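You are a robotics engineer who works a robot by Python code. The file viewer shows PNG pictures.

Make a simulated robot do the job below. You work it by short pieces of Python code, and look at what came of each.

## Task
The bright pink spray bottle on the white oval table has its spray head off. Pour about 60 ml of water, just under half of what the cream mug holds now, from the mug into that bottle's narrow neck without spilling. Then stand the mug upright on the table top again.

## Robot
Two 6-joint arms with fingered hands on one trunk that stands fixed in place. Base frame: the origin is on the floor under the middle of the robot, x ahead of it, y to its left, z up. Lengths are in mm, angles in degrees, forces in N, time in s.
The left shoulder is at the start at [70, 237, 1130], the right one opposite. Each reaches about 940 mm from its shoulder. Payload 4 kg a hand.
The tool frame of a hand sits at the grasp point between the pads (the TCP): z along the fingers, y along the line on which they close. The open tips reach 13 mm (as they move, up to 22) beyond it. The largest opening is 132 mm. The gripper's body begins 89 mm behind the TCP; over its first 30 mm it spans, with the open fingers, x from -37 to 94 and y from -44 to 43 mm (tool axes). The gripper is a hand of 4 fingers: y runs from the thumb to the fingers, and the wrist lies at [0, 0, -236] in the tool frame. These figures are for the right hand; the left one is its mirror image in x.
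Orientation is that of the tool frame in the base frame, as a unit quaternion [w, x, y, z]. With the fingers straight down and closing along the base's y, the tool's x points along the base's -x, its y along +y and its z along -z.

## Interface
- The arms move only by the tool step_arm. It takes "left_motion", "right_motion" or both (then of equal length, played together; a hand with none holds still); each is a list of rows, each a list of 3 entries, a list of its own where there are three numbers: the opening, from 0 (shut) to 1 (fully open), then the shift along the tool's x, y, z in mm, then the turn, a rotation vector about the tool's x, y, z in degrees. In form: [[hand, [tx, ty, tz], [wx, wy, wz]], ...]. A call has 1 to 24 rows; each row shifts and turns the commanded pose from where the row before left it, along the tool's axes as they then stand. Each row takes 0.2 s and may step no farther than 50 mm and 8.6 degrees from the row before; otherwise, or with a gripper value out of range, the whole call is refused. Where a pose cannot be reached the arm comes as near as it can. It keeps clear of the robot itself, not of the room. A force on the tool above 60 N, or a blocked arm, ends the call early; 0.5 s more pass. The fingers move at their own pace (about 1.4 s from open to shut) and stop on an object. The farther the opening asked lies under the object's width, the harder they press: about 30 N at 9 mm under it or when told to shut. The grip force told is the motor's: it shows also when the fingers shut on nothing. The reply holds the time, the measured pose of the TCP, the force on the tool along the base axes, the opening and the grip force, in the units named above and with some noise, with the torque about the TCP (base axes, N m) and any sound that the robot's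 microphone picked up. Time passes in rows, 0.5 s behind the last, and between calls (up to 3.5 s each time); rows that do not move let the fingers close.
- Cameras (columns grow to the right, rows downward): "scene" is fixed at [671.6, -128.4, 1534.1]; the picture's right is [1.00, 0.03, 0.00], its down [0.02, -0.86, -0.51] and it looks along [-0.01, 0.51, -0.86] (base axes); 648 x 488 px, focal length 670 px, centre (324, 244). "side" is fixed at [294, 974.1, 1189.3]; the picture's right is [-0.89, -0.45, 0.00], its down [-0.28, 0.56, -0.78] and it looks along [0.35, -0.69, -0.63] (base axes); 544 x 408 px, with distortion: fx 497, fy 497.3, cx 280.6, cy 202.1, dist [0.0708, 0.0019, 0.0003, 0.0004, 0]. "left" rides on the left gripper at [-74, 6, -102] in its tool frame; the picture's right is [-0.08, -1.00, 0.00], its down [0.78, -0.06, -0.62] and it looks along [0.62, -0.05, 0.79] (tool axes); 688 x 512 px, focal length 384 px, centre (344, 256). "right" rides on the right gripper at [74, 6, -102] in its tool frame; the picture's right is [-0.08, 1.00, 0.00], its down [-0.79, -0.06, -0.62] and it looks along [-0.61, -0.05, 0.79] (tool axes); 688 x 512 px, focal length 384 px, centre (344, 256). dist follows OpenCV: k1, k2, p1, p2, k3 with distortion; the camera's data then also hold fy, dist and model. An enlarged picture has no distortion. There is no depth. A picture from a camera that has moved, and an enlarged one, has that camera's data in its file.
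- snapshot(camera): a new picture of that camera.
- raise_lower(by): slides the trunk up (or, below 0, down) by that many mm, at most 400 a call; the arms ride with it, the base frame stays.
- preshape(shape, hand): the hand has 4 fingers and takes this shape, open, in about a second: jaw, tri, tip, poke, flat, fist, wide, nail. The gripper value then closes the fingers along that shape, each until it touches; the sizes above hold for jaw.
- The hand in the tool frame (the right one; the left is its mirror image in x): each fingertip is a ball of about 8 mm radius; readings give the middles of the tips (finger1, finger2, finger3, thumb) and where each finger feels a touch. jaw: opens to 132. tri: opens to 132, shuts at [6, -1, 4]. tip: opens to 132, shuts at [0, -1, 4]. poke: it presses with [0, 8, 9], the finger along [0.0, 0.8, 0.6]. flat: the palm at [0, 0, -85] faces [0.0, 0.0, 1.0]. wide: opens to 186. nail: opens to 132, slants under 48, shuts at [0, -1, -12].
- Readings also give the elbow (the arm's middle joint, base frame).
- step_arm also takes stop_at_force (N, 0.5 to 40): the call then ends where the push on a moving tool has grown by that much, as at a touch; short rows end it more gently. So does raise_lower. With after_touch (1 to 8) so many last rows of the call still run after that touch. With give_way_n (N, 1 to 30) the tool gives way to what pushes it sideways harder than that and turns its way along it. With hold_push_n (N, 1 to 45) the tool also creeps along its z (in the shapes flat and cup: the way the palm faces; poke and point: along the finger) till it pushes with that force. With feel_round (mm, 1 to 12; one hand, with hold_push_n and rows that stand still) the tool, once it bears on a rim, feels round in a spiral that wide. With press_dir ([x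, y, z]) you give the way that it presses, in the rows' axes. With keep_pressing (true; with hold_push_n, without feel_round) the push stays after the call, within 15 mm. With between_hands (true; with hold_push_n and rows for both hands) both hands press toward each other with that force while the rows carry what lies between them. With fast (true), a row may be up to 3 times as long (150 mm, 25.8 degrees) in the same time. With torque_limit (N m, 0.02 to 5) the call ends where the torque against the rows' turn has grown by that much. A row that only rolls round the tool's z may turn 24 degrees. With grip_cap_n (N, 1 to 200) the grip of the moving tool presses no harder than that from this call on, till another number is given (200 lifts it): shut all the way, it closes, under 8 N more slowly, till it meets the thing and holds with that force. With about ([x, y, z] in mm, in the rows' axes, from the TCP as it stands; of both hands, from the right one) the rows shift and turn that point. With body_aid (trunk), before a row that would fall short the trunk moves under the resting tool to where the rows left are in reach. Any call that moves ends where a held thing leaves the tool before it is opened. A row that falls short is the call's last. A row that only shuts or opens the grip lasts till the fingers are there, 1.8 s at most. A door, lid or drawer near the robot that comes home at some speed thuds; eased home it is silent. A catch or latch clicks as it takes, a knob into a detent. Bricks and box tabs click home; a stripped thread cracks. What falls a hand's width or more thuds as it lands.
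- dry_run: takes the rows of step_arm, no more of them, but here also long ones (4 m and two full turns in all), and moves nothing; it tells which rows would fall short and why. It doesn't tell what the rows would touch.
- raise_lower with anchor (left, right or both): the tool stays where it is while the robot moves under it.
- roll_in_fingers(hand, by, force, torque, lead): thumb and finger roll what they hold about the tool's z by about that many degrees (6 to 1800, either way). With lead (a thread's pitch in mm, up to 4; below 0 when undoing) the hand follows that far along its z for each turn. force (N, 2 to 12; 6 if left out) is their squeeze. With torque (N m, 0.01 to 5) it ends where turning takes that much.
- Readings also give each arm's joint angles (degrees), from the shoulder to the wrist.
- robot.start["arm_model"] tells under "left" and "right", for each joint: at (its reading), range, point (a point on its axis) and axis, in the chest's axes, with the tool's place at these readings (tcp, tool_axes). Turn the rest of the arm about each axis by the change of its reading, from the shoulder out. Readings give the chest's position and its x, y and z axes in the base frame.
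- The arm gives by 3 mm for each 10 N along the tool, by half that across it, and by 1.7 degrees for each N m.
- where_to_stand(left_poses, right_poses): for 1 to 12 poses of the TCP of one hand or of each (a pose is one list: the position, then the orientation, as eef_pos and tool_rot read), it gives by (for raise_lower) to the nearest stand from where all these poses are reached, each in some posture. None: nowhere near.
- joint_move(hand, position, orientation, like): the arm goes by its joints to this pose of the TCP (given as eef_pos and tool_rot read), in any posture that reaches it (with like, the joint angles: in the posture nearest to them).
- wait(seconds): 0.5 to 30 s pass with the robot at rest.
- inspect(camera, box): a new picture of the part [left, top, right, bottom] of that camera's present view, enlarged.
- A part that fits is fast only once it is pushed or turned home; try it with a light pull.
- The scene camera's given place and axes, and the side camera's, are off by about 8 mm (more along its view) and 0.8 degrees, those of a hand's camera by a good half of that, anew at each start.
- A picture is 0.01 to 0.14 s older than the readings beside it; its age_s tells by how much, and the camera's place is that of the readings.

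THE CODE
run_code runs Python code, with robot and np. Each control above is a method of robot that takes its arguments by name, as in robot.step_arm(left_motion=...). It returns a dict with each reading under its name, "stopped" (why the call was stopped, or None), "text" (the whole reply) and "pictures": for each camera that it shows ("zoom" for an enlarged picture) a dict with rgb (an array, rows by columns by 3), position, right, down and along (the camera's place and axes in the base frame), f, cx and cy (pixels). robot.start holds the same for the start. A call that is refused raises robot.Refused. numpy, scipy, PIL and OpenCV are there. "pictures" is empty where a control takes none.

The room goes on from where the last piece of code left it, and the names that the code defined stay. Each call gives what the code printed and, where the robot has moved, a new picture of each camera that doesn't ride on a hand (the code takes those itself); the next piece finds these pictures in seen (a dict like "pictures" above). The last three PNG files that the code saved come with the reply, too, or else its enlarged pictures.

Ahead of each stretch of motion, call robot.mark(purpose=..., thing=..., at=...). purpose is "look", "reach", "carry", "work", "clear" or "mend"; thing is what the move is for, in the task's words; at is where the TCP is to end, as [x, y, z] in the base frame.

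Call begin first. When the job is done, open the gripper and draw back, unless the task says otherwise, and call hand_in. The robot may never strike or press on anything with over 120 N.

Request:
begin()

```text
The code runs in /workdir/runs/start0.
t: 0.0
left_eef_pos: [412.0, 463.3, 822.2]
left_tool_rot: [0.0, 0.0, 1.0, 0.0]
left_wrist_force: [-0.8, -0.2, -0.2]
left_ft_torque: [-0.01, -0.02, 0.03]
left_gripper_width: 132.0
left_grip_force: 0.1
left_shape: jaw
left_fingertips: [[-22.8, 72.9, 4.6], [0.2, 74.1, 4.5], [22.9, 74.3, 4.8], [0.0, -75.6, 4.0]]
left_joint angles: [-8.6, 85.4, 0.0, 117.7, 81.9, -84.5, 117.8]
left_elbow: [98.3, 592.0, 1097.6]
right_eef_pos: [577.5, -236.3, 694.5]
right_tool_rot: [0.0, 0.0, 1.0, -0.001]
right_wrist_force: [-0.4, -0.8, -0.6]
right_ft_torque: [-0.01, 0.0, -0.03]
right_gripper_width: 132.2
right_grip_force: 0.0
right_shape: jaw
right_fingertips: [[22.4, 74.0, 4.3], [-0.4, 74.0, 4.3], [-22.8, 73.9, 5.5], [-0.6, -74.8, 4.1]]
right_joint angles: [25.7, 0.0, 0.0, 88.4, 0.0, -114.1, -90.0]
right_elbow: [254.2, -235.1, 819.1]
trunk travel left (down, up): [-612.0, 328.0]
chest position: [-1.2, 0.7, 1130.0]
chest axes: [[1.0, 0.0, -0.0003], [0.0, 1.0, -0.0001], [0.0003, 0.0001, 1.0]]
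at 0 s; pictures: scene, side
```

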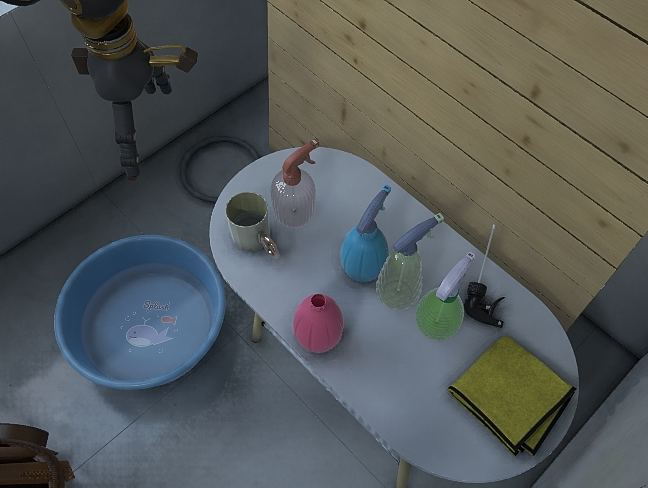

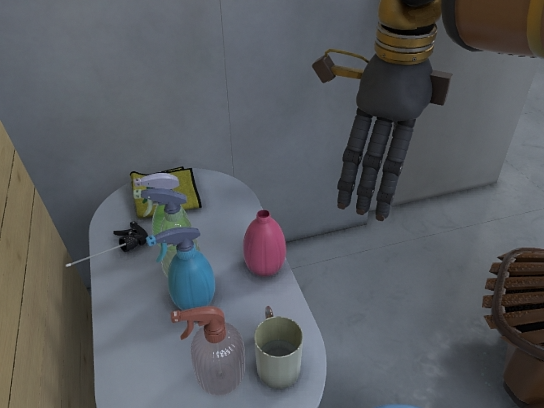

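```python
import numpy as np, cv2, json
from PIL import Image
print(robot.start.keys())
for k,v in robot.start['pictures'].items():
    print(k,{a:b for a,b in v.items() if a!='rgb'})
print(json.dumps(robot.start['arm_model'],default=str))
Z={}
Z['sm']=robot.inspect(camera='scene',box=[200,175,308,283])['pictures']['zoom']
Z['sb']=robot.inspect(camera='scene',box=[270,270,378,378])['pictures']['zoom']
Z['dm']=robot.inspect(camera='side',box=[230,300,330,400])['pictures']['zoom']
Z['db']=robot.inspect(camera='side',box=[220,195,310,285])['pictures']['zoom']
for k,v in Z.items():
    print(k,v['rgb'].shape,{a:b for a,b in v.items() if a!='rgb'})
```

```text
dict_keys(['stopped', 'text', 't', 'left_eef_pos', 'left_tool_rot', 'left_wrist_force', 'left_ft_torque', 'left_gripper_width', 'left_grip_force', 'left_shape', 'left_fingertips', 'left_joint angles', 'left_elbow', 'right_eef_pos', 'right_tool_rot', 'right_wrist_force', 'right_ft_torque', 'right_gripper_width', 'right_grip_force', 'right_shape', 'right_fingertips', 'right_joint angles', 'right_elbow', 'trunk travel left (down, up)', 'chest position', 'chest axes', 'pictures', 'arm_model'])
scene {'position': array([ 671.6, -128.4, 1534.1]), 'right': array([0.9997, 0.0255, 0.    ]), 'down': array([ 0.0219, -0.8604, -0.5092]), 'along': array([-0.013 ,  0.509 , -0.8607]), 'f': 670.4, 'cx': 324.0, 'cy': 244.0, 'age_s': 0.024}
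right {'position': array([ 503.1, -230.4,  795.7]), 'right': array([ 7.870e-02,  9.969e-01, -7.000e-04]), 'down': array([ 0.784 , -0.0615,  0.6176]), 'along': array([ 0.6157, -0.0492, -0.7865]), 'f': 384.1, 'cx': 344.0, 'cy': 256.0, 'age_s': 0.04}
left {'position': array([485.9, 468.1, 924.3]), 'right': array([ 0.0778, -0.997 ,  0.0019]), 'down': array([-0.7842, -0.06  ,  0.6176]), 'along': array([-0.6156, -0.0496, -0.7865]), 'f': 384.1, 'cx': 344.0, 'cy': 256.0, 'age_s': 0.048}
side {'position': array([ 294. ,  974.1, 1189.3]), 'right': array([-0.8922, -0.4517,  0.    ]), 'down': array([-0.2843,  0.5617, -0.7769]), 'along': array([ 0.3509, -0.6932, -0.6296]), 'f': 497.0, 'cx': 280.6, 'cy': 202.1, 'fy': 497.3, 'dist': array([0.0708, 0.0019, 0.0003, 0.0004, 0.    ]), 'model': 'radial', 'age_s': 0.043}
{"left": {"at": [-8.63, 85.39, 0.0, 117.74, 81.9, -84.51, 117.79], "range": [[-66.0, 170.0], [-23.0, 147.0], [0.0, 0.0], [2.0, 144.0], [-164.0, 164.0], [-115.0, 115.0], [-172.0, 172.0]], "point": [[69.7, 163.6, 0.3], [69.7, 236.6, 0.3], [68.4, 343.8, -8.2], [96.3, 593.8, -32.9], [206.6, 570.7, -47.7], [411.2, 462.9, -69.9], [411.2, 462.9, -124.9]], "axis": [[0.0, -1.0, -0.0001], [0.9887, 0.0, -0.1498], [0.0, 0.0, 0.0], [-0.1493, -0.0803, -0.9855], [-0.8807, 0.464, 0.0956], [-0.4661, -0.8847, -0.0002], [-0.0002, -0.0001, 1.0]], "slides": [false, false, false, false, false, false, false], "tcp": [411.2, 463.0, -306.2], "tool_axes": [[-1.0, 0.0, -0.0002], [0.0, 1.0, 0.0001], [0.0002, 0.0001, -1.0]]}, "right": {"at": [25.74, 0.0, 0.0, 88.4, 0.0, -114.14, -90.0], "range": [[-66.0, 170.0], [-23.0, 147.0], [0.0, 0.0], [2.0, 144.0], [-164.0, 164.0], [-115.0, 115.0], [-172.0, 172.0]], "point": [[69.7, -163.9, 0.3], [69.7, -236.8, 0.2], [116.4, -236.8, -96.6], [253.6, -236.8, -309.0],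 [366.1, -236.8, -292.8], [578.1, -236.8, -197.7], [578.1, -236.8, -252.7]], "axis": [[0.0, -1.0, -0.0001], [-0.9006, 0.0, -0.4346], [0.0, 0.0, 0.0], [0.0, -1.0, -0.0001], [0.9124, 0.0, 0.4092], [0.0, -1.0, 0.0], [0.0003, 0.0, -1.0]], "slides": [false, false, false, false, false, false, false], "tcp": [578.1, -236.8, -434.0], "tool_axes": [[-1.0, 0.0001, -0.0003], [0.0001, 1.0, 0.0], [0.0003, 0.0, -1.0]]}}
sm (488, 648, 3) {'position': array([ 671.6, -128.4, 1534.1]), 'right': array([0.9997, 0.0255, 0.    ]), 'down': array([ 0.0219, -0.8604, -0.5092]), 'along': array([-0.013 ,  0.509 , -0.8607]), 'f': 3029.1, 'cx': 640.3, 'cy': 311.8, 'age_s': 0.024}
sb (488, 648, 3) {'position': array([ 671.6, -128.4, 1534.1]), 'right': array([0.9997, 0.0255, 0.    ]), 'down': array([ 0.0219, -0.8604, -0.5092]), 'along': array([-0.013 ,  0.509 , -0.8607]), 'f': 3029.1, 'cx': 324.0, 'cy': -117.5, 'age_s': 0.024}
dm (410, 544, 3) {'position': array([ 294. ,  974.1, 1189.3]), 'right': array([-0.8922, -0.4517,  0.    ]), 'down': array([-0.2843,  0.5617, -0.7769]), 'along': array([ 0.3509, -0.6932, -0.6296]), 'f': 2075.8, 'cx': 274.5, 'cy': -407.3, 'age_s': 0.043}
db (410, 544, 3) {'position': array([ 294. ,  974.1, 1189.3]), 'right': array([-0.8922, -0.4517,  0.    ]), 'down': array([-0.2843,  0.5617, -0.7769]), 'along': array([ 0.3509, -0.6932, -0.6296]), 'f': 2266.6, 'cx': 342.9, 'cy': 32.4, 'age_s': 0.043}
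at 0 s; pictures: 003_zoom.png, 004_zoom.png, 005_zoom.png
```

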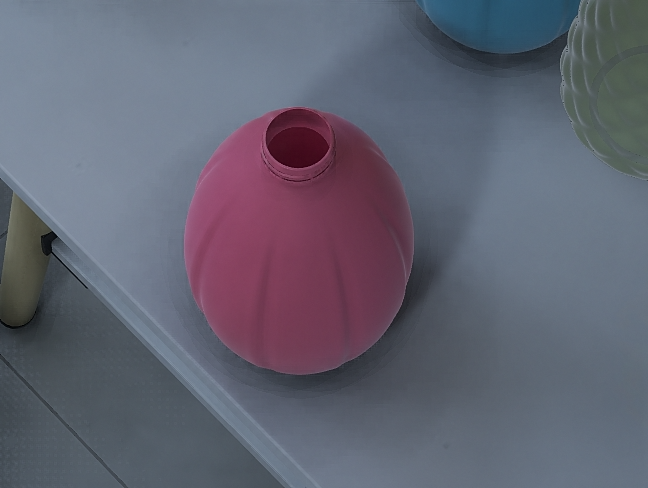

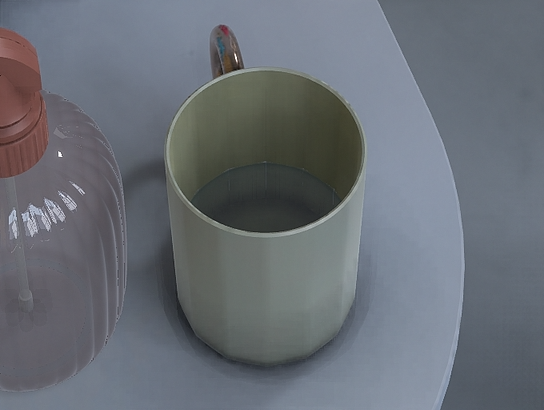

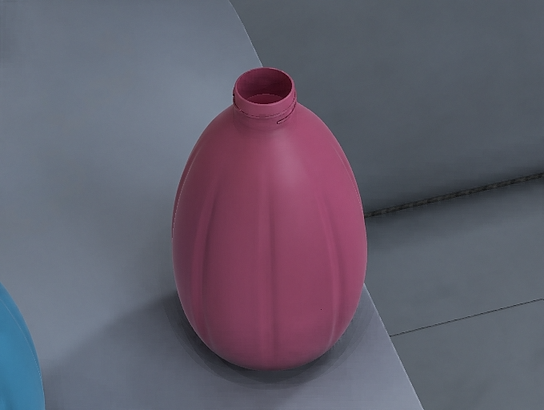

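```python
Image.fromarray(Z['sm']['rgb']).resize((1296,976),Image.LANCZOS).save('a.png')
Image.fromarray(robot.start['pictures']['left']['rgb']).save('b.png')
Image.fromarray(robot.start['pictures']['right']['rgb']).save('c.png')
```

```text
at 0 s; pictures: a.png, b.png, c.png
```

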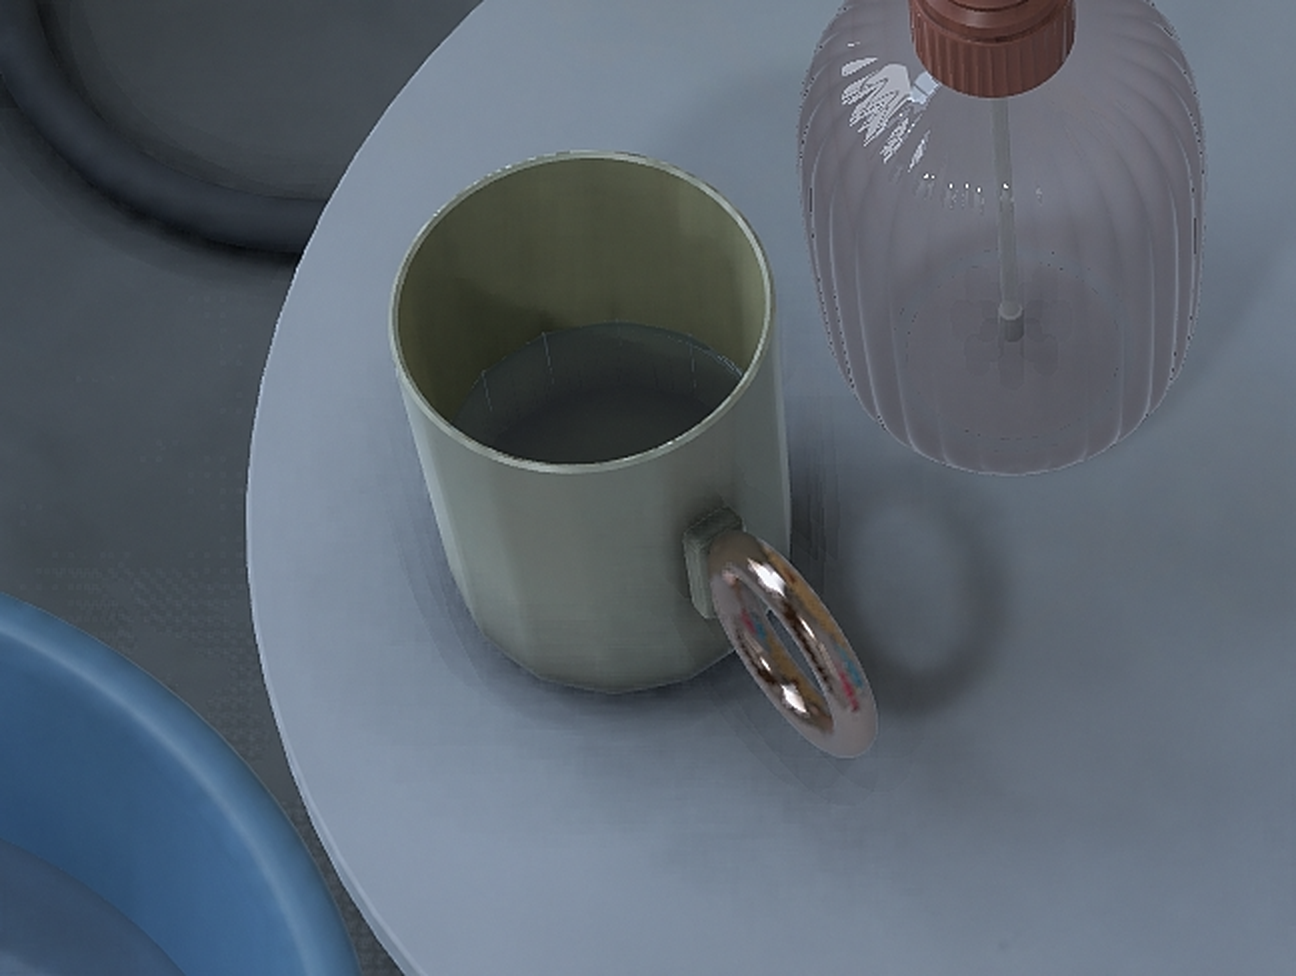

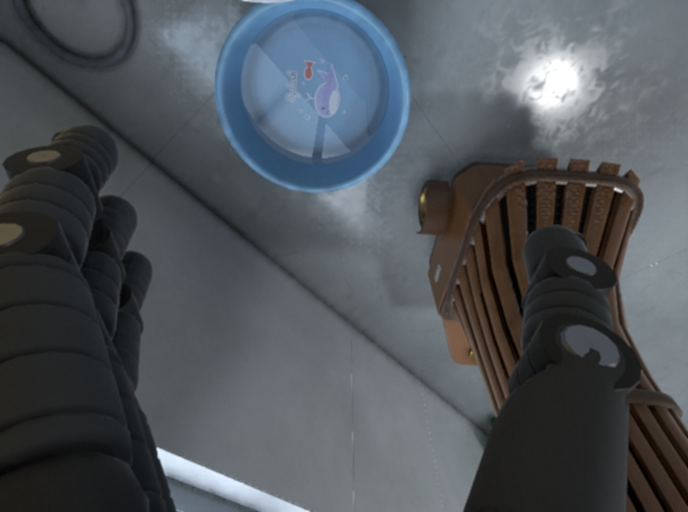

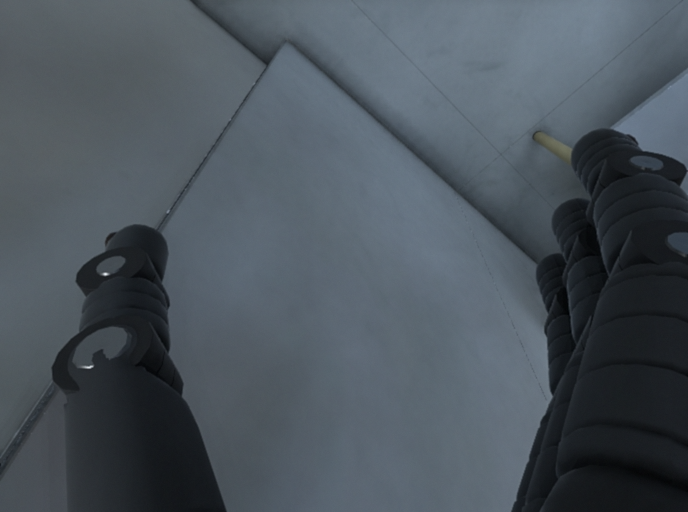

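```python
from scipy.spatial.transform import Rotation as Rot
from scipy.optimize import least_squares
def ray(c,u,v):
    x=(u-c['cx'])/c['f']; y=(v-c['cy'])/c.get('fy',c['f'])
    if 'dist' in c and c['dist'] is not None:
        K=np.array([[c['f'],0,c['cx']],[0,c['fy'],c['cy']],[0,0,1.]])
        x,y=cv2.undistortPoints(np.array([[[u,v]]],float),K,np.array(c['dist'],float))[0,0]
    d=np.array(c['along'])+x*np.array(c['right'])+y*np.array(c['down'])
    return np.array(c['position'],float), d/np.linalg.norm(d)
def proj(c,P):
    P=np.atleast_2d(P)-c['position']
    z=P@c['along']; x=P@c['right']/z; y=P@c['down']/z
    if 'dist' in c and c['dist'] is not None:
        k=c['dist']; r2=x*x+y*y; s=1+k[0]*r2+k[1]*r2*r2
        x,y=x*s+2*k[2]*x*y+k[3]*(r2+2*x*x), y*s+k[2]*(r2+2*y*y)+2*k[3]*x*y
    return np.stack([c['cx']+c['f']*x,c['cy']+c.get('fy',c['f'])*y],1)
def tri(*rays):
    A=np.zeros((3,3));b=np.zeros(3)
    for o,d in rays:
        M=np.eye(3)-np.outer(d,d);A+=M;b+=M@o
    P=np.linalg.solve(A,b)
    return P,[round(float(np.linalg.norm(np.cross(P-o,d))),1) for o,d in rays]
def onz(r,z):
    o,d=r; return o+d*(z-o[2])/d[2]
np.set_printoptions(precision=1,suppress=True)
S0=robot.start['pictures']['scene'];D0=robot.start['pictures']['side']
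print('mug rim',tri(ray(Z['sm'],582/2,311/2),ray(Z['dm'],265,152)))
print('neck',tri(ray(Z['sb'],299,139),ray(Z['db'],265,86)))
print('handle top',tri(ray(Z['sm'],795/2,590/2),ray(Z['dm'],224,35)))
print('red nozzle',tri(ray(S0,317,142),ray(D0,175,316)))
print('blue nozzle',tri(ray(S0,387,188),ray(D0,150,241)))
print('tube end',tri(ray(S0,493,226),ray(D0,67,266)))
```

```text
mug rim (array([515.3, 542.1, 518.5]), [1.3, 1.3])
neck (array([651.9, 337.7, 568.8]), [1.1, 1.1])
handle top (array([561.4, 487.7, 502.7]), [2.1, 2.1])
red nozzle (array([639.5, 632.1, 602.7]), [0.3, 0.3])
blue nozzle (array([762.1, 529.7, 612.4]), [1.6, 1.6])
tube end (array([973.5, 549.3, 471.7]), [3.1, 3.1])
at 0 s; pictures: none, as the robot has not moved
```

```python
def circ(C,r,n=100,R=np.eye(3)):
    t=np.linspace(0,2*np.pi,n); return np.array(C)+(np.stack([r*np.cos(t),r*np.sin(t),0*t],1))@R.T
def draw(c,curves,name,scale=2,crop=None):
    im=cv2.resize(np.ascontiguousarray(c['rgb']),None,fx=scale,fy=scale,interpolation=cv2.INTER_CUBIC)
    for P,col in curves:
        uv=proj(c,P)*scale
        for p in uv: cv2.circle(im,(int(round(p[0])),int(round(p[1]))),1,col,-1)
    if crop: im=im[crop[1]*scale:crop[3]*scale,crop[0]*scale:crop[2]*scale]
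    if name: Image.fromarray(im).save(name)
    return im
def fitc(obs,x0):
    def f(x):
        r=[]
        for c,pts in obs:
            for u,v in pts:
                P=onz(ray(c,u,v),x[2]); r.append(np.hypot(P[0]-x[0],P[1]-x[1])-x[3])
        return r
    s=least_squares(f,x0); return s.x,np.abs(s.fun).max()
rim_s=np.array([[390,322],[775,303],[590,150],[570,473],[440,207],[720,190],[720,415],[440,427]])/2
rim_d=[[164,160],[366,148],[262,68],[262,237],[195,95],[335,92],[338,212],[192,213]]
print(fitc([(Z['sm'],rim_s),(Z['dm'],rim_d)],[515,542,518,40]))
print(fitc([(Z['sb'],[[265,139],[333,139],[299,108],[299,169]]),(Z['db'],[[235,87],[294,85],[264,68],[265,104]])],[652,338,568,12]))
# water surface, table
for z in [440,445,450,455,460]:
    a=[onz(ray(Z['sm'],u/2,v/2),z) for u,v in [(615,322),(545,333),(483,372),(692,345)]]
    b=[onz(ray(Z['dm'],u,v),z) for u,v in [(266,163),(228,170),(303,170),(335,190)]]
    print(z,[round(np.hypot(p[0]-515.3,p[1]-542.1),1) for p in a+b])
for z in [405,410,415,420,425]:
    a=[onz(ray(Z['sm'],u/2,v/2),z) for u,v in [(615,692),(545,682),(488,638),(690,682)]]
    b=[onz(ray(Z['dm'],u,v),z) for u,v in [(268,366),(228,358),(308,357),(195,337),(338,335)]]
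    print(z,[round(np.hypot(p[0]-515.3,p[1]-542.1),1) for p in a+b])
Z['st']=robot.inspect(camera='scene',box=[430,320,590,470])['pictures']['zoom']
Z['dt']=robot.inspect(camera='side',box=[110,150,230,240])['pictures']['zoom']
```

```text
(array([515.3, 542. , 519.6,  38.8]), np.float64(1.4657054031904622))
(array([651.9, 337.7, 569.1,  12.1]), np.float64(1.5477435468576601))
440 [np.float64(49.0), np.float64(49.9), np.float64(48.4), np.float64(44.5), np.float64(51.5), np.float64(51.0), np.float64(50.1), np.float64(47.1)]
445 [np.float64(45.6), np.float64(46.6), np.float64(45.5), np.float64(41.5), np.float64(47.9), np.float64(47.6), np.float64(46.6), np.float64(44.2)]
450 [np.float64(42.3), np.float64(43.3), np.float64(42.6), np.float64(38.6), np.float64(44.3), np.float64(44.3), np.float64(43.2), np.float64(41.4)]
455 [np.float64(38.9), np.float64(40.1), np.float64(39.8), np.float64(35.8), np.float64(40.7), np.float64(41.0), np.float64(39.9), np.float64(38.8)]
460 [np.float64(35.6), np.float64(36.8), np.float64(37.2), np.float64(33.0), np.float64(37.1), np.float64(37.7), np.float64(36.5), np.float64(36.3)]
405 [np.float64(23.8), np.float64(28.4), np.float64(33.8), np.float64(24.1), np.float64(22.5), np.float64(25.3), np.float64(24.5), np.float64(32.1), np.float64(30.0)]
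410 [np.float64(26.5), np.float64(30.2), np.float64(34.0), np.float64(26.9), np.float64(25.4), np.float64(27.5), np.float64(26.8), np.float64(32.9), np.float64(30.8)]
415 [np.float64(29.3), np.float64(32.1), np.float64(34.6), np.float64(29.8), np.float64(28.4), np.float64(29.9), np.float64(29.1), np.float64(34.0), np.float64(31.9)]
420 [np.float64(32.1), np.float64(34.2), np.float64(35.4), np.float64(32.6), np.float64(31.3), np.float64(32.3), np.float64(31.6), np.float64(35.3), np.float64(33.3)]
425 [np.float64(35.0), np.float64(36.4), np.float64(36.4), np.float64(35.5), np.float64(34.3), np.float64(34.9), np.float64(34.2), np.float64(36.8), np.float64(34.8)]
at 0 s; pictures: 006_zoom.png, 007_zoom.png
```

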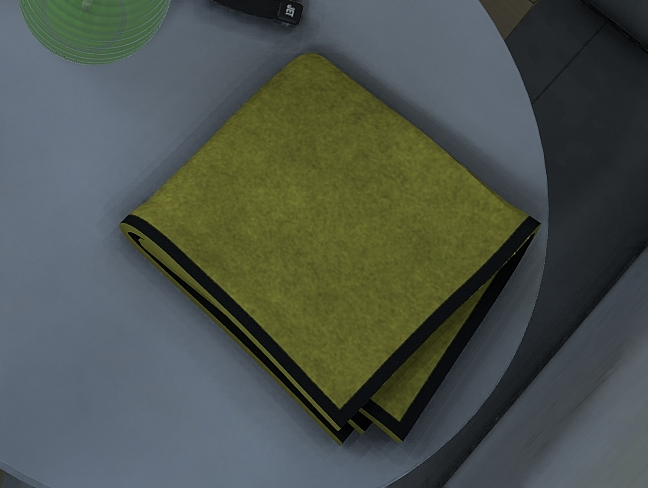

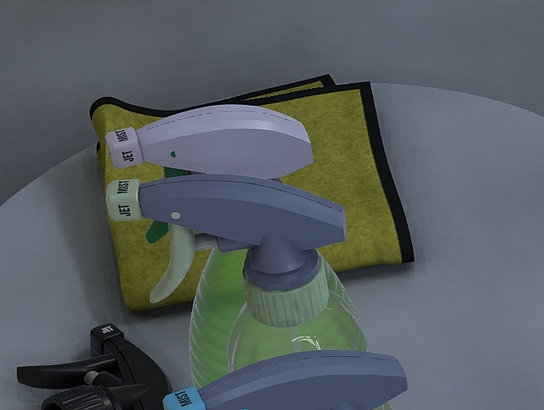

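```python
def ortho(c,z,x0=400,x1=1200,y0=-50,y1=800,res=1.0):
    xs=np.arange(x0,x1,res); ys=np.arange(y1,y0,-res)
    X,Y=np.meshgrid(xs,ys); P=np.stack([X.ravel(),Y.ravel(),np.full(X.size,z)],1)
    uv=proj(c,P).astype(np.float32).reshape(len(ys),len(xs),2)
    return cv2.remap(np.ascontiguousarray(c['rgb']),uv[...,0],uv[...,1],cv2.INTER_CUBIC)
print(tri(ray(Z['st'],121,225),ray(Z['dt'],413,261)), tri(ray(Z['st'],540,223),ray(Z['dt'],92,108)), tri(ray(Z['st'],403,442),ray(Z['dt'],329,75)))
ims=[]
for z in [415,425]:
    a=ortho(S0,z);b=ortho(D0,z)
    ims.append(np.hstack([a,(0.5*a+0.5*b).astype(np.uint8)]))
Image.fromarray(ims[0]).save('a.png');Image.fromarray(ims[1]).save('b.png')
```

```text
(array([872.9, 243.8, 432.6]), [1.7, 1.7]) (array([1080.9,  241.2,  461.3]), [2.5, 2.5]) (array([1002.3,  134.6,  442. ]), [2.1, 2.1])
at 0 s; pictures: a.png, b.png
```

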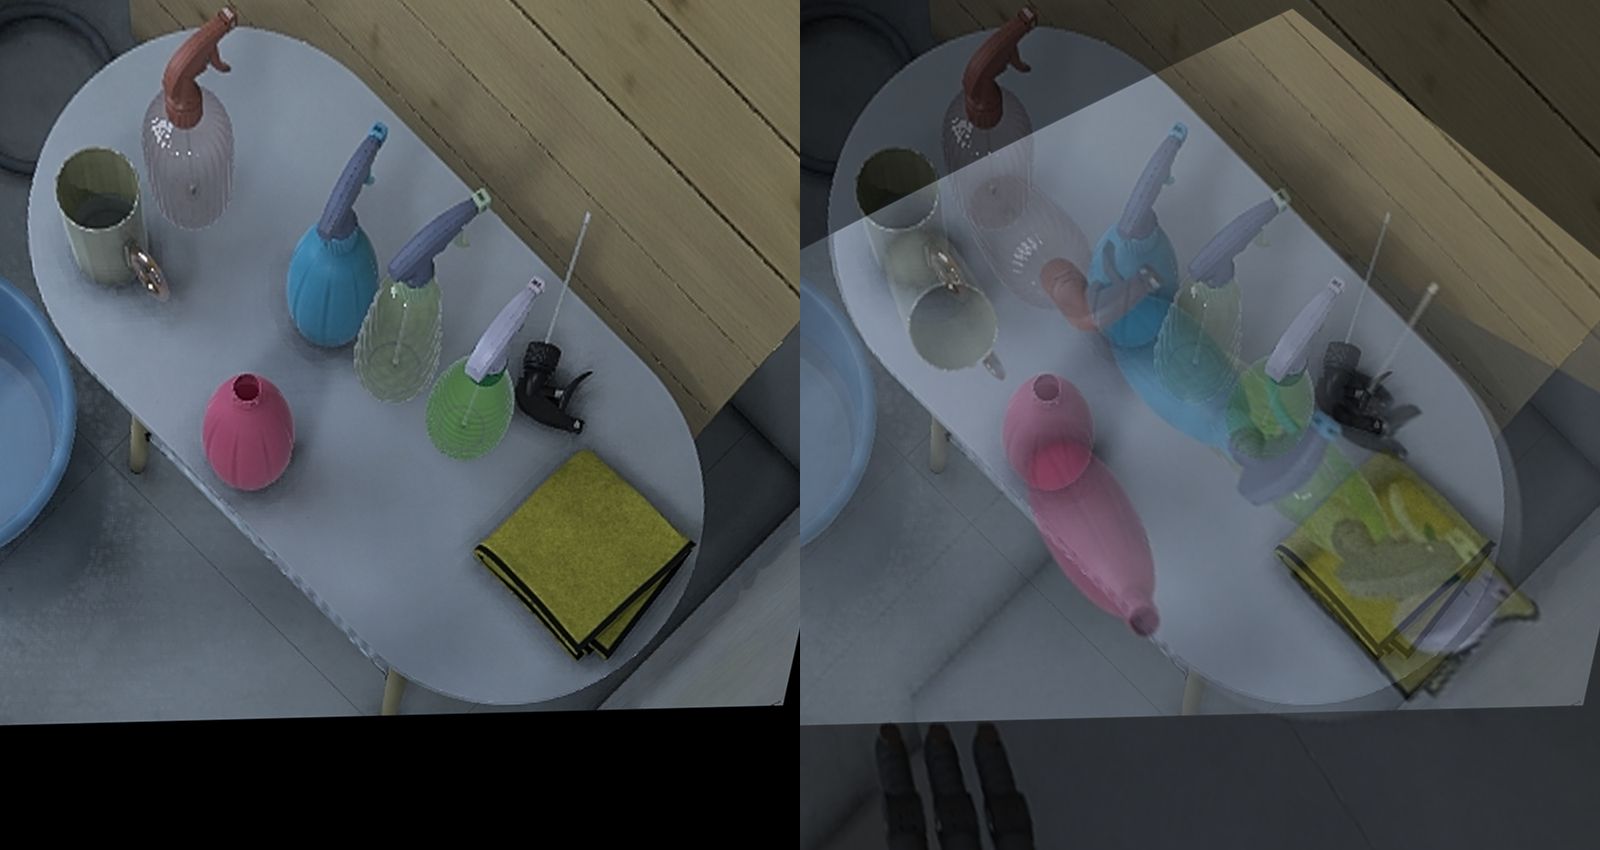

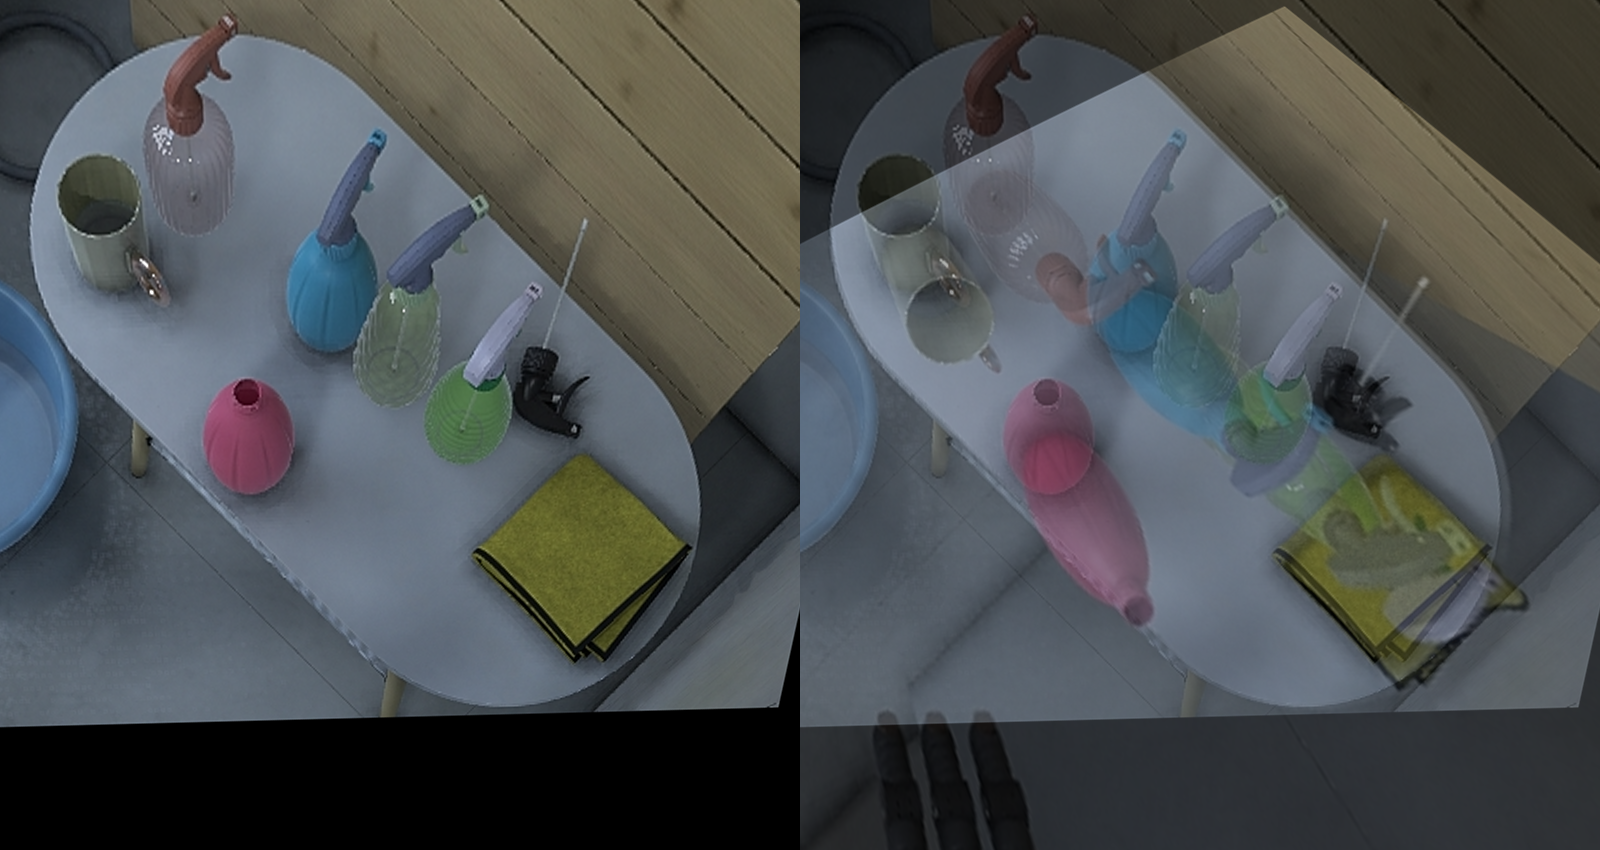

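```python
AM=robot.start['arm_model']['left']
def fk(q,chest=np.array([-1.2,0.7,1130.])):
    R=np.eye(3);t=np.zeros(3);pts=[]
    for i in range(7):
        a=np.array(AM['axis'][i]);p=np.array(AM['point'][i])
        pts.append(R@p+t+chest)
        if np.linalg.norm(a)<0.5: continue
        Ri=Rot.from_rotvec(a/np.linalg.norm(a)*np.radians(q[i]-AM['at'][i])).as_matrix()
        t=t+R@(p-Ri@p);R=R@Ri
    return R@np.array(AM['tcp'])+t+chest, R@np.array(AM['tool_axes']).T, pts
lo=np.array([r[0] for r in AM['range']]);hi=np.array([r[1] for r in AM['range']])
idx=[0,1,3,4,5,6]
def ik(P,R,q0,cz=1130):
    def f(x):
        q=np.zeros(7);q[idx]=x
        p,r,_=fk(q,np.array([-1.2,0.7,cz]))
        return np.r_[p-P,200*Rot.from_matrix(r@R.T).as_rotvec()]
    s=least_squares(f,np.clip(np.array(q0)[idx],lo[idx]+.01,hi[idx]-.01),bounds=(lo[idx],hi[idx]))
    q=np.zeros(7);q[idx]=s.x
    return q,np.linalg.norm(s.fun)
def quat(R):
    q=Rot.from_matrix(R).as_quat();return [float(q[3]),float(q[0]),float(q[1]),float(q[2])]
def mat(q): return Rot.from_quat([q[1],q[2],q[3],q[0]]).as_matrix()
def rv(a,d): return Rot.from_rotvec(np.array(a,float)/np.linalg.norm(a)*np.radians(d)).as_matrix()
Rh=np.array([[0,0,-1],[0,1,0],[1,0,0.]]).T
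def Rt(psi=0,pitch=0,roll=0): return rv([0,0,1],psi)@rv([1,0,0],roll)@rv([0,1,0],pitch)@Rh
q0=np.array(robot.start['left_joint angles'])
P0=np.array(robot.start['left_eef_pos'])
for dz in [-120,-180,-240,-300,-360]:
    print('trunk',dz)
    q=q0.copy()
    for s in np.linspace(0,1,7):
        P=(P0+[0,0,dz])*(1-s)+np.array([400,542,490])*s
        q,e=ik(P,Rt(0,90*(1-s)),q,1130+dz)
        print('  ',P,q,round(e,1))
    for P,R in [([509,542,472],Rt()),([509,542,540],Rt()),([640,440,600],Rt(0,0,20)),([646,405,595],Rt(0,0,70))]:
        q,e=ik(np.array(P),R,q,1130+dz);print('  *',P,q,round(e,1),fk(q,np.array([-1.2,0.7,1130+dz]))[2][3])
print(robot.where_to_stand(left_poses=[[509,542,472]+quat(Rt()),[400,542,480]+quat(Rt()),[646,405,595]+quat(Rt(0,0,70))]))
```

```text
trunk -120
   [412.  463.3 702.2] [ -5.7  80.6   0.  117.4  79.1 -89.2 117. ] 0.0
   [410.  476.4 666.8] [-20.   90.    0.  119.6  71.7 -66.8 124.5] 32.1
   [408.  489.5 631.5] [-33.4  90.    0.  123.   44.1 -52.1 144.4] 56.7
   [406.  502.6 596.1] [-47.4  80.3   0.  120.5  -3.6 -39.  172. ] 56.0
   [404.  515.8 560.7] [-44.4  62.4   0.  112.3 -24.3 -27.1 172. ] 54.7
   [402.  528.9 525.4] [-39.2  51.1   0.  104.9 -35.8 -19.9 172. ] 78.9
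   [400. 542. 490.] [-34.7  44.8   0.   98.7 -41.7 -15.5 172. ] 121.3
  * [509, 542, 472] [ -9.6  31.5   0.   54.3   7.2  44.  116. ] 0.0 [ 48.7 424.5 703.8]
  * [509, 542, 540] [-19.8  39.2   0.   74.1  22.8  33.6 108.3] 0.0 [  4.  463.8 738.4]
  * [640, 440, 600] [-4.5 27.9  0.  82.6 10.5 11.5 87.6] 0.0 [ 75.1 404.8 692. ]
  * [646, 405, 595] [-3.7 23.1  0.  83.7  8.6  9.8 34.6] 0.0 [ 78.3 378.1 679.4]
trunk -180
   [412.  463.3 642.2] [ -5.7  80.6   0.  117.4  79.1 -89.2 117. ] 0.0
   [410.  476.4 616.8] [-18.2  90.    0.  119.9  72.7 -68.9 124.2] 34.1
   [408.  489.5 591.5] [-29.1  90.    0.  124.2  48.3 -57.3 142. ] 63.5
   [406.  502.6 566.1] [-45.6  82.5   0.  125.3  -1.  -48.  172. ] 71.6
   [404.  515.8 540.7] [-45.   64.8   0.  119.  -24.3 -38.4 172. ] 72.2
   [402.  528.9 515.4] [-41.5  53.4   0.  113.5 -37.3 -32.3 172. ] 89.8
   [400. 542. 490.] [-38.   46.2   0.  109.1 -45.3 -29.6 172. ] 124.5
  * [509, 542, 472] [-21.   45.9   0.   89.5 -36.3  -2.1 172. ] 82.3 [  8.3 494.4 706. ]
  * [509, 542, 540] [-24.   51.    0.  100.1 -34.6 -14.6 172. ] 83.7 [  5.6 516.  731.7]
  * [640, 440, 600] [ -6.9  33.6   0.   95.2 -68.6  -3.6 172. ] 7.0 [ 63.9 435.6 650.2]
  * [646, 405, 595] [ -5.6  27.6   0.   94.7 -95.9  -2.6 143.4] 0.0 [ 68.6 403.4 631.2]
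trunk -240
   [412.  463.3 582.2] [ -5.7  80.6   0.  117.4  79.1 -89.2 117. ] 0.0
   [410.  476.4 566.8] [-16.3  90.    0.  120.1  73.8 -70.9 123.9] 35.9
   [408.  489.5 551.5] [-24.8  90.    0.  125.1  52.4 -62.1 139.8] 69.1
   [406.  502.6 536.1] [-43.   85.2   0.  129.8   2.8 -56.4 172. ] 85.0
   [404.  515.8 520.7] [-45.   66.8   0.  125.3 -24.4 -49.  172. ] 88.5
   [402.  528.9 505.4] [-42.8  55.2   0.  121.  -38.9 -43.6 172. ] 101.8
   [400. 542. 490.] [-40.   47.7   0.  117.7 -48.2 -41.3 172. ] 129.4
  * [509, 542, 472] [-23.7  50.5   0.   98.9 -34.6 -13.  172. ] 83.2 [  5.6 513.9 669.1]
  * [509, 542, 540] [-25.   54.2   0.  108.8 -34.9 -27.1 172. ] 89.7 [  8.1 527.9 687.1]
  * [640, 440, 600] [ -7.8  39.9   0.  102.4 -38.3  -8.1 147.7] 0.0 [ 62.1 467.4 613.8]
  * [646, 405, 595] [ -6.1  33.1   0.  103.8 -20.9  -9.3  73.6] 0.0 [ 67.9 432.7 588.3]
trunk -300
   [412.  463.3 522.2] [ -5.7  80.6   0.  117.4  79.1 -89.2 117. ] 0.0
   [410.  476.4 516.8] [-14.5  90.    0.  120.3  74.9 -72.8 123.6] 37.6
   [408.  489.5 511.5] [-20.4  90.    0.  125.8  56.4 -66.6 137.7] 73.7
   [406.  502.6 506.1] [-39.3  88.3   0.  133.8   8.4 -63.9 172. ] 96.5
   [404.  515.8 500.7] [-44.1  69.1   0.  131.1 -23.5 -58.9 172. ] 103.2
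   [402.  528.9 495.4] [-43.2  57.2   0.  127.6 -39.9 -53.6 172. ] 113.9
   [400. 542. 490.] [-40.8  49.5   0.  125.1 -50.  -51.3 172. ] 135.5
  * [509, 542, 472] [-25.   53.8   0.  107.7 -34.8 -25.5 172. ] 88.7 [  7.5 526.5 625.3]
  * [509, 542, 540] [-24.7  57.    0.  116.  -35.  -38.2 172. ] 97.8 [ 15.6 537.9 639.9]
  * [640, 440, 600] [ -7.8  48.    0.  109.7 -22.2 -15.5 139.2] 0.0 [ 66.8 503.6 588.4]
  * [646, 405, 595] [ -5.2  39.5   0.  111.2 -10.9 -17.5  69.8] 0.0 [ 74.7 465.  551.9]
trunk -360
   [412.  463.3 462.2] [ -5.7  80.6   0.  117.4  79.1 -89.2 117. ] 0.0
   [410.  476.4 466.8] [-12.7  90.    0.  120.5  75.9 -74.7 123.4] 39.0
   [408.  489.5 471.5] [-16.   90.    0.  126.2  60.2 -70.8 135.7] 77.3
   [406.  502.6 476.1] [-32.   90.    0.  136.8  18.5 -70.3 167.6] 105.9
   [404.  515.8 480.7] [-42.1  72.2   0.  136.6 -20.9 -68.3 172. ] 116.5
   [402.  528.9 485.4] [-42.6  59.8   0.  133.8 -39.9 -62.9 172. ] 125.8
   [400. 542. 490.] [-40.5  51.9   0.  131.8 -50.9 -60.4 172. ] 142.4
  * [509, 542, 472] [-24.8  56.6   0.  115.1 -35.  -36.8 172. ] 96.7 [ 14.3 536.6 578.2]
  * [509, 542, 540] [-22.8  60.3   0.  122.  -33.7 -47.7 172. ] 106.7 [ 28.5 548.6 594.5]
  * [640, 440, 600] [ -6.9  57.6   0.  115.4 -15.4 -22.4 141.7] 0.0 [ 76.4 539.8 575.7]
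  * [646, 405, 595] [ -2.9  46.7   0.  117.1  -4.9 -25.2  71.1] 0.0 [ 87.4 498.  523.2]
{'stopped': None, 'text': 'by: -200.0', 'by': -200.0, 'pictures': {}}
at 0 s; pictures: scene, side
```

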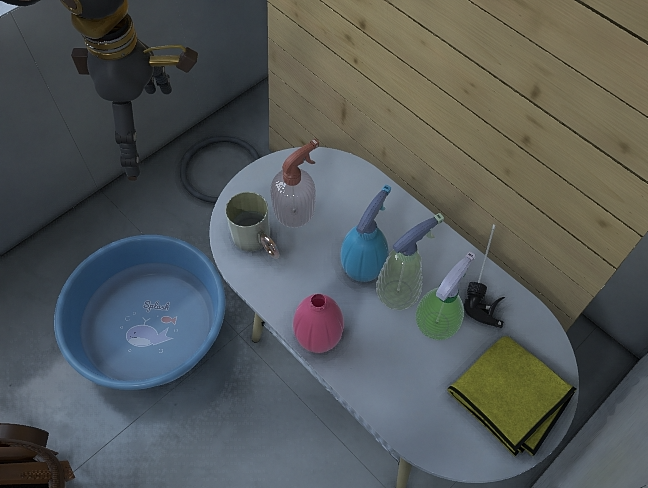

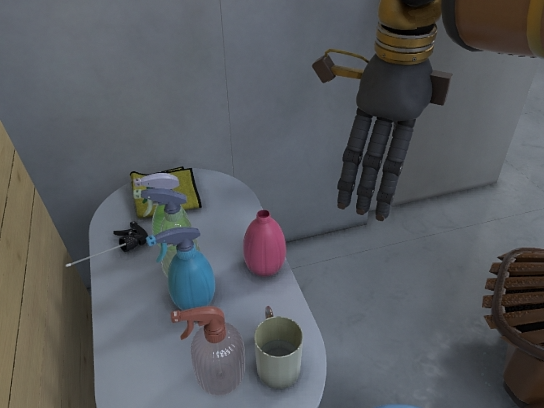

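```python
for dz in [-80,-100]:
    cz=1130+dz; ch=np.array([-1.2,0.7,cz]); print('trunk',dz)
    q=np.array([-20,35,0,70,15,40,110.])
    for P,R in [([410,542,550],Rt()),([450,542,485],Rt()),([509,542,468],Rt()),([509,542,540],Rt()),([600,470,590],Rt(0,0,10)),([646,415,590],Rt(0,0,50)),([646,405,595],Rt(0,0,70)),([656,405,595],Rt(15,0,70)),([636,405,595],Rt(-15,0,70))]:
        q,e=ik(np.array(P),R,q,cz);print('  *',P,q,round(e,1),fk(q,ch)[2][3])
cz=1040;ch=np.array([-1.2,0.7,cz])
qp,e=ik(np.array([410,542,550]),Rt(),[-20,35,0,70,15,40,110.],cz)
for s in np.linspace(0,1,11):
    p,r,pts=fk(q0*(1-s)+qp*s,ch);print(p,np.round(r[:,2]*100),np.round(r[:,1]*100),pts[3],pts[5])
```

```text
trunk -80
  * [410, 542, 550] [-31.7  39.4   0.   74.5  28.3  44.6 104. ] 0.0 [-50.2 464.8 798.2]
  * [450, 542, 485] [-14.   30.7   0.   51.2   9.1  51.3 114.2] 0.0 [ 24.1 420.2 743.7]
  * [509, 542, 468] [  0.9  27.5   0.   33.6  -0.5  55.5 117.8] 0.0 [105.  402.6 732.9]
  * [509, 542, 540] [-14.2  34.4   0.   63.4  12.7  39.  113.7] 0.0 [ 26.5 439.8 755.9]
  * [600, 470, 590] [-7.5 29.1  0.  74.8  9.7 22.1 99.9] 0.0 [ 58.7 411.6 735.8]
  * [646, 415, 590] [-1.  21.3  0.  73.   1.1 17.9 60.3] 0.0 [ 94.2 367.7 716. ]
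  * [646, 405, 595] [-1.6 20.6  0.  75.1  1.9 16.4 38.8] 0.0 [ 90.7 363.4 714.1]
  * [656, 405, 595] [  0.5  13.1   0.   76.1  56.3  17.5 -21.5] 0.0 [102.7 318.4 701.5]
  * [636, 405, 595] [ -0.   26.7   0.   69.1 -27.   30.6  71.2] 0.0 [ 99.9 398.1 730.1]
trunk -100
  * [410, 542, 550] [-35.   42.4   0.   79.5  34.3  43.2 100.4] 0.0 [-57.5 479.  795.5]
  * [450, 542, 485] [-18.   32.7   0.   58.5  13.1  47.5 112.5] 0.0 [  5.2 431.  733.9]
  * [509, 542, 468] [ -4.7  29.3   0.   44.6   3.   49.4 117.2] 0.0 [ 74.3 412.4 716.1]
  * [509, 542, 540] [-17.1  36.7   0.   69.   17.3  36.  111.3] 0.0 [ 14.1 451.4 746.4]
  * [600, 470, 590] [-9.1 30.9  0.  79.3 14.4 19.1 97. ] 0.0 [ 50.7 421.5 721.8]
  * [646, 415, 590] [-2.3 22.6  0.  77.6  3.5 14.5 59.3] 0.0 [ 86.7 375.  698.5]
  * [646, 405, 595] [-2.7 21.8  0.  79.6  4.5 13.  37.4] 0.0 [ 83.9 370.5 696.5]
  * [656, 405, 595] [ -0.5  13.8   0.   80.6  67.5  15.9 -32.3] 0.0 [ 96.6 323.  682.1]
  * [636, 405, 595] [ -1.5  28.2   0.   73.8 -27.9  27.5  74.1] 0.0 [ 91.5 406.7 713.8]
[410.3 464.  734. ] [   0.    0. -100.] [ -0. 100.   0.] [  95.1  594.5 1007.2] [410.1 463.8 970.3]
[456.1 466.7 701.9] [ 19.  -7. -98.] [ -4. 100.  -8.] [ 88.4 591.2 978.9] [411.1 484.3 933.3]
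[495.  476.5 675.4] [ 37. -11. -92.] [ -6.  99. -15.] [ 79.3 585.7 951.6] [407.1 503.2 893.2]
[524.3 491.8 653. ] [ 54. -12. -84.] [ -7.  98. -19.] [ 68.1 578.2 925.4] [397.7 520.  850.6]
[542.3 510.4 633.5] [ 68. -10. -73.] [ -7.  98. -20.] [ 54.9 568.6 900.8] [382.8 534.3 806.2]
[548.1 529.4 616.1] [ 79.  -7. -61.] [ -7.  98. -20.] [ 39.8 557.  877.9] [362.  545.6 760.8]
[541.6 545.7 600.1] [ 87.  -3. -49.] [ -7.  98. -18.] [ 23.1 543.4 856.9] [335.4 553.3 715.2]
[523.4 556.8 585.5] [ 93.  -0. -36.] [ -6.  99. -15.] [  5.1 528.1 838.2] [302.9 557.2 670.4]
[494.6 560.6 572.1] [ 97.   2. -23.] [ -4.  99. -10.] [-13.9 510.9 821.8] [264.9 556.7 627.3]
[456.4 555.8 560.1] [ 99.   2. -11.] [ -2. 100.  -5.] [-33.8 492.1 807.9] [221.7 551.7 586.9]
[410. 542. 550.] [100.   0.   0.] [ -0. 100.   0.] [-54.2 471.8 796.7] [173.7 541.9 550. ]
at 0 s; pictures: none, as the robot has not moved
```

```python
robot.mark(purpose='reach',thing='cream mug',at=[509,542,472])
r=robot.joint_move(hand='left',position=[410,542,640],orientation=quat(Rt()),like=[float(x) for x in qp])
print(r['text'])
H1=robot.snapshot(camera='left')['pictures']['left']; r1=r
Image.fromarray(H1['rgb']).save('a.png')
```

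```text
t: 4.2
left_eef_pos: [409.3, 542.2, 640.0]
left_tool_rot: [0.706, -0.002, 0.708, 0.002]
left_wrist_force: [0.7, 1.2, 0.1]
left_ft_torque: [0.03, 0.01, 0.0]
left_gripper_width: 132.0
left_grip_force: 0.1
left_shape: jaw
left_fingertips: [[-22.8, 72.9, 4.6], [0.2, 74.1, 4.5], [22.9, 74.3, 4.8], [0.0, -75.6, 4.0]]
left_joint angles: [-33.7, 41.1, 0.0, 77.4, 32.0, 43.7, 101.6]
left_elbow: [-54.6, 470.7, 890.2]
right_eef_pos: [577.7, -236.2, 694.2]
right_tool_rot: [0.0, 0.0, 1.0, -0.001]
right_wrist_force: [0.2, 0.3, -1.2]
right_ft_torque: [0.0, 0.0, -0.01]
right_gripper_width: 132.2
right_grip_force: 0.1
right_shape: jaw
right_fingertips: [[22.4, 74.0, 4.3], [-0.4, 74.0, 4.3], [-22.8, 73.9, 5.5], [-0.6, -74.8, 4.1]]
right_joint angles: [25.8, 0.0, 0.0, 88.3, 0.0, -114.1, -90.0]
right_elbow: [254.2, -235.1, 819.1]
trunk travel left (down, up): [-612.0, 328.0]
chest position: [-1.3, 0.7, 1130.0]
chest axes: [[1.0, 0.0, -0.0002], [0.0, 1.0, -0.0001], [0.0002, 0.0001, 1.0]]
at 4 s; pictures: scene, side, a.png
```

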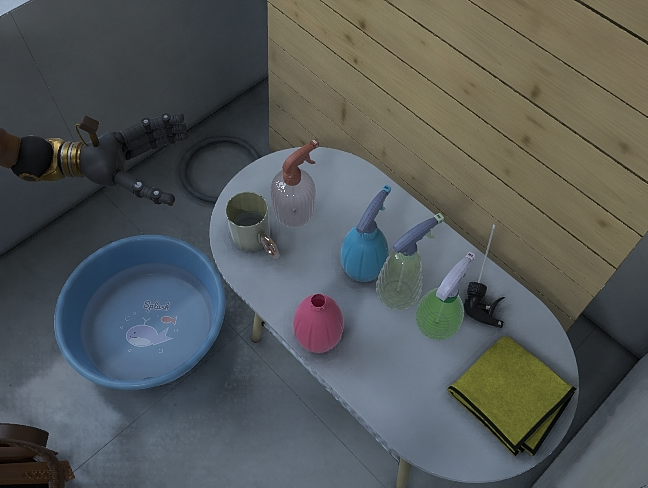

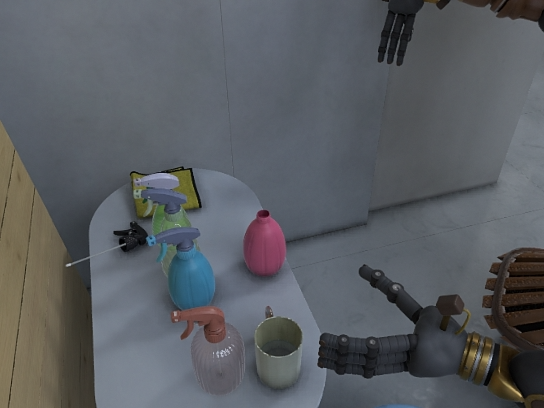

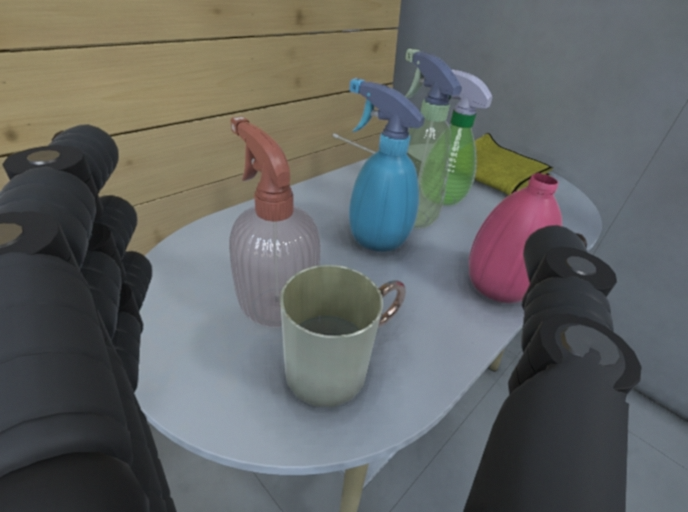

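```python
Z['h1m']=robot.inspect(camera='left',box=[255,255,425,415])['pictures']['zoom']
Z['h1b']=robot.inspect(camera='left',box=[490,155,605,241])['pictures']['zoom']
Z['s1h']=robot.inspect(camera='scene',box=[90,105,234,213])['pictures']['zoom']
Z['d1h']=robot.inspect(camera='side',box=[300,255,476,387])['pictures']['zoom']
def pose(r): return np.array(r['left_eef_pos']),mat(r['left_tool_rot'])
P,R=pose(r1); tips=np.array(r1['left_fingertips'])@R.T+P
a=draw(Z['h1m'],[(circ([515.3,542,519.6],38.8),(255,0,0))],None,1)
b=draw(Z['h1b'],[(circ([651.9,337.7,569.1],12.1,30),(255,255,0))],None,1)
Image.fromarray(np.hstack([a,b])).save('a.png')
def ball(c,C,r):
    d=C-c['position'];d/=np.linalg.norm(d);u=np.cross(d,[0,0,1]);u/=np.linalg.norm(u);v=np.cross(d,u)
    return circ(C,r,30,np.stack([u,v,d],1))
draw(Z['s1h'],[(ball(Z['s1h'],t,8),(255,0,0)) for t in tips],'b.png')
draw(Z['d1h'],[(ball(Z['d1h'],t,8),(255,0,0)) for t in tips],'c.png')
print(tips,proj(Z['s1h'],tips)*2,proj(Z['d1h'],tips)*2,proj(H1,tips))
```

```text
[[413.6 615.1 662.8]
 [413.4 616.3 639.8]
 [413.6 616.5 617.1]
 [413.7 466.6 640. ]] [[831.8 177.7]
 [853.7 252.6]
 [875.9 328.1]
 [745.3 903.5]] [[157.1 540.5]
 [149.3 612.9]
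 [141.9 676.9]
 [394.5 126.5]] [[ 93.7 152.9]
 [112.7 220.4]
 [131.  272.9]
 [562.6 249. ]]
at 4 s; pictures: a.png, b.png, c.png
```

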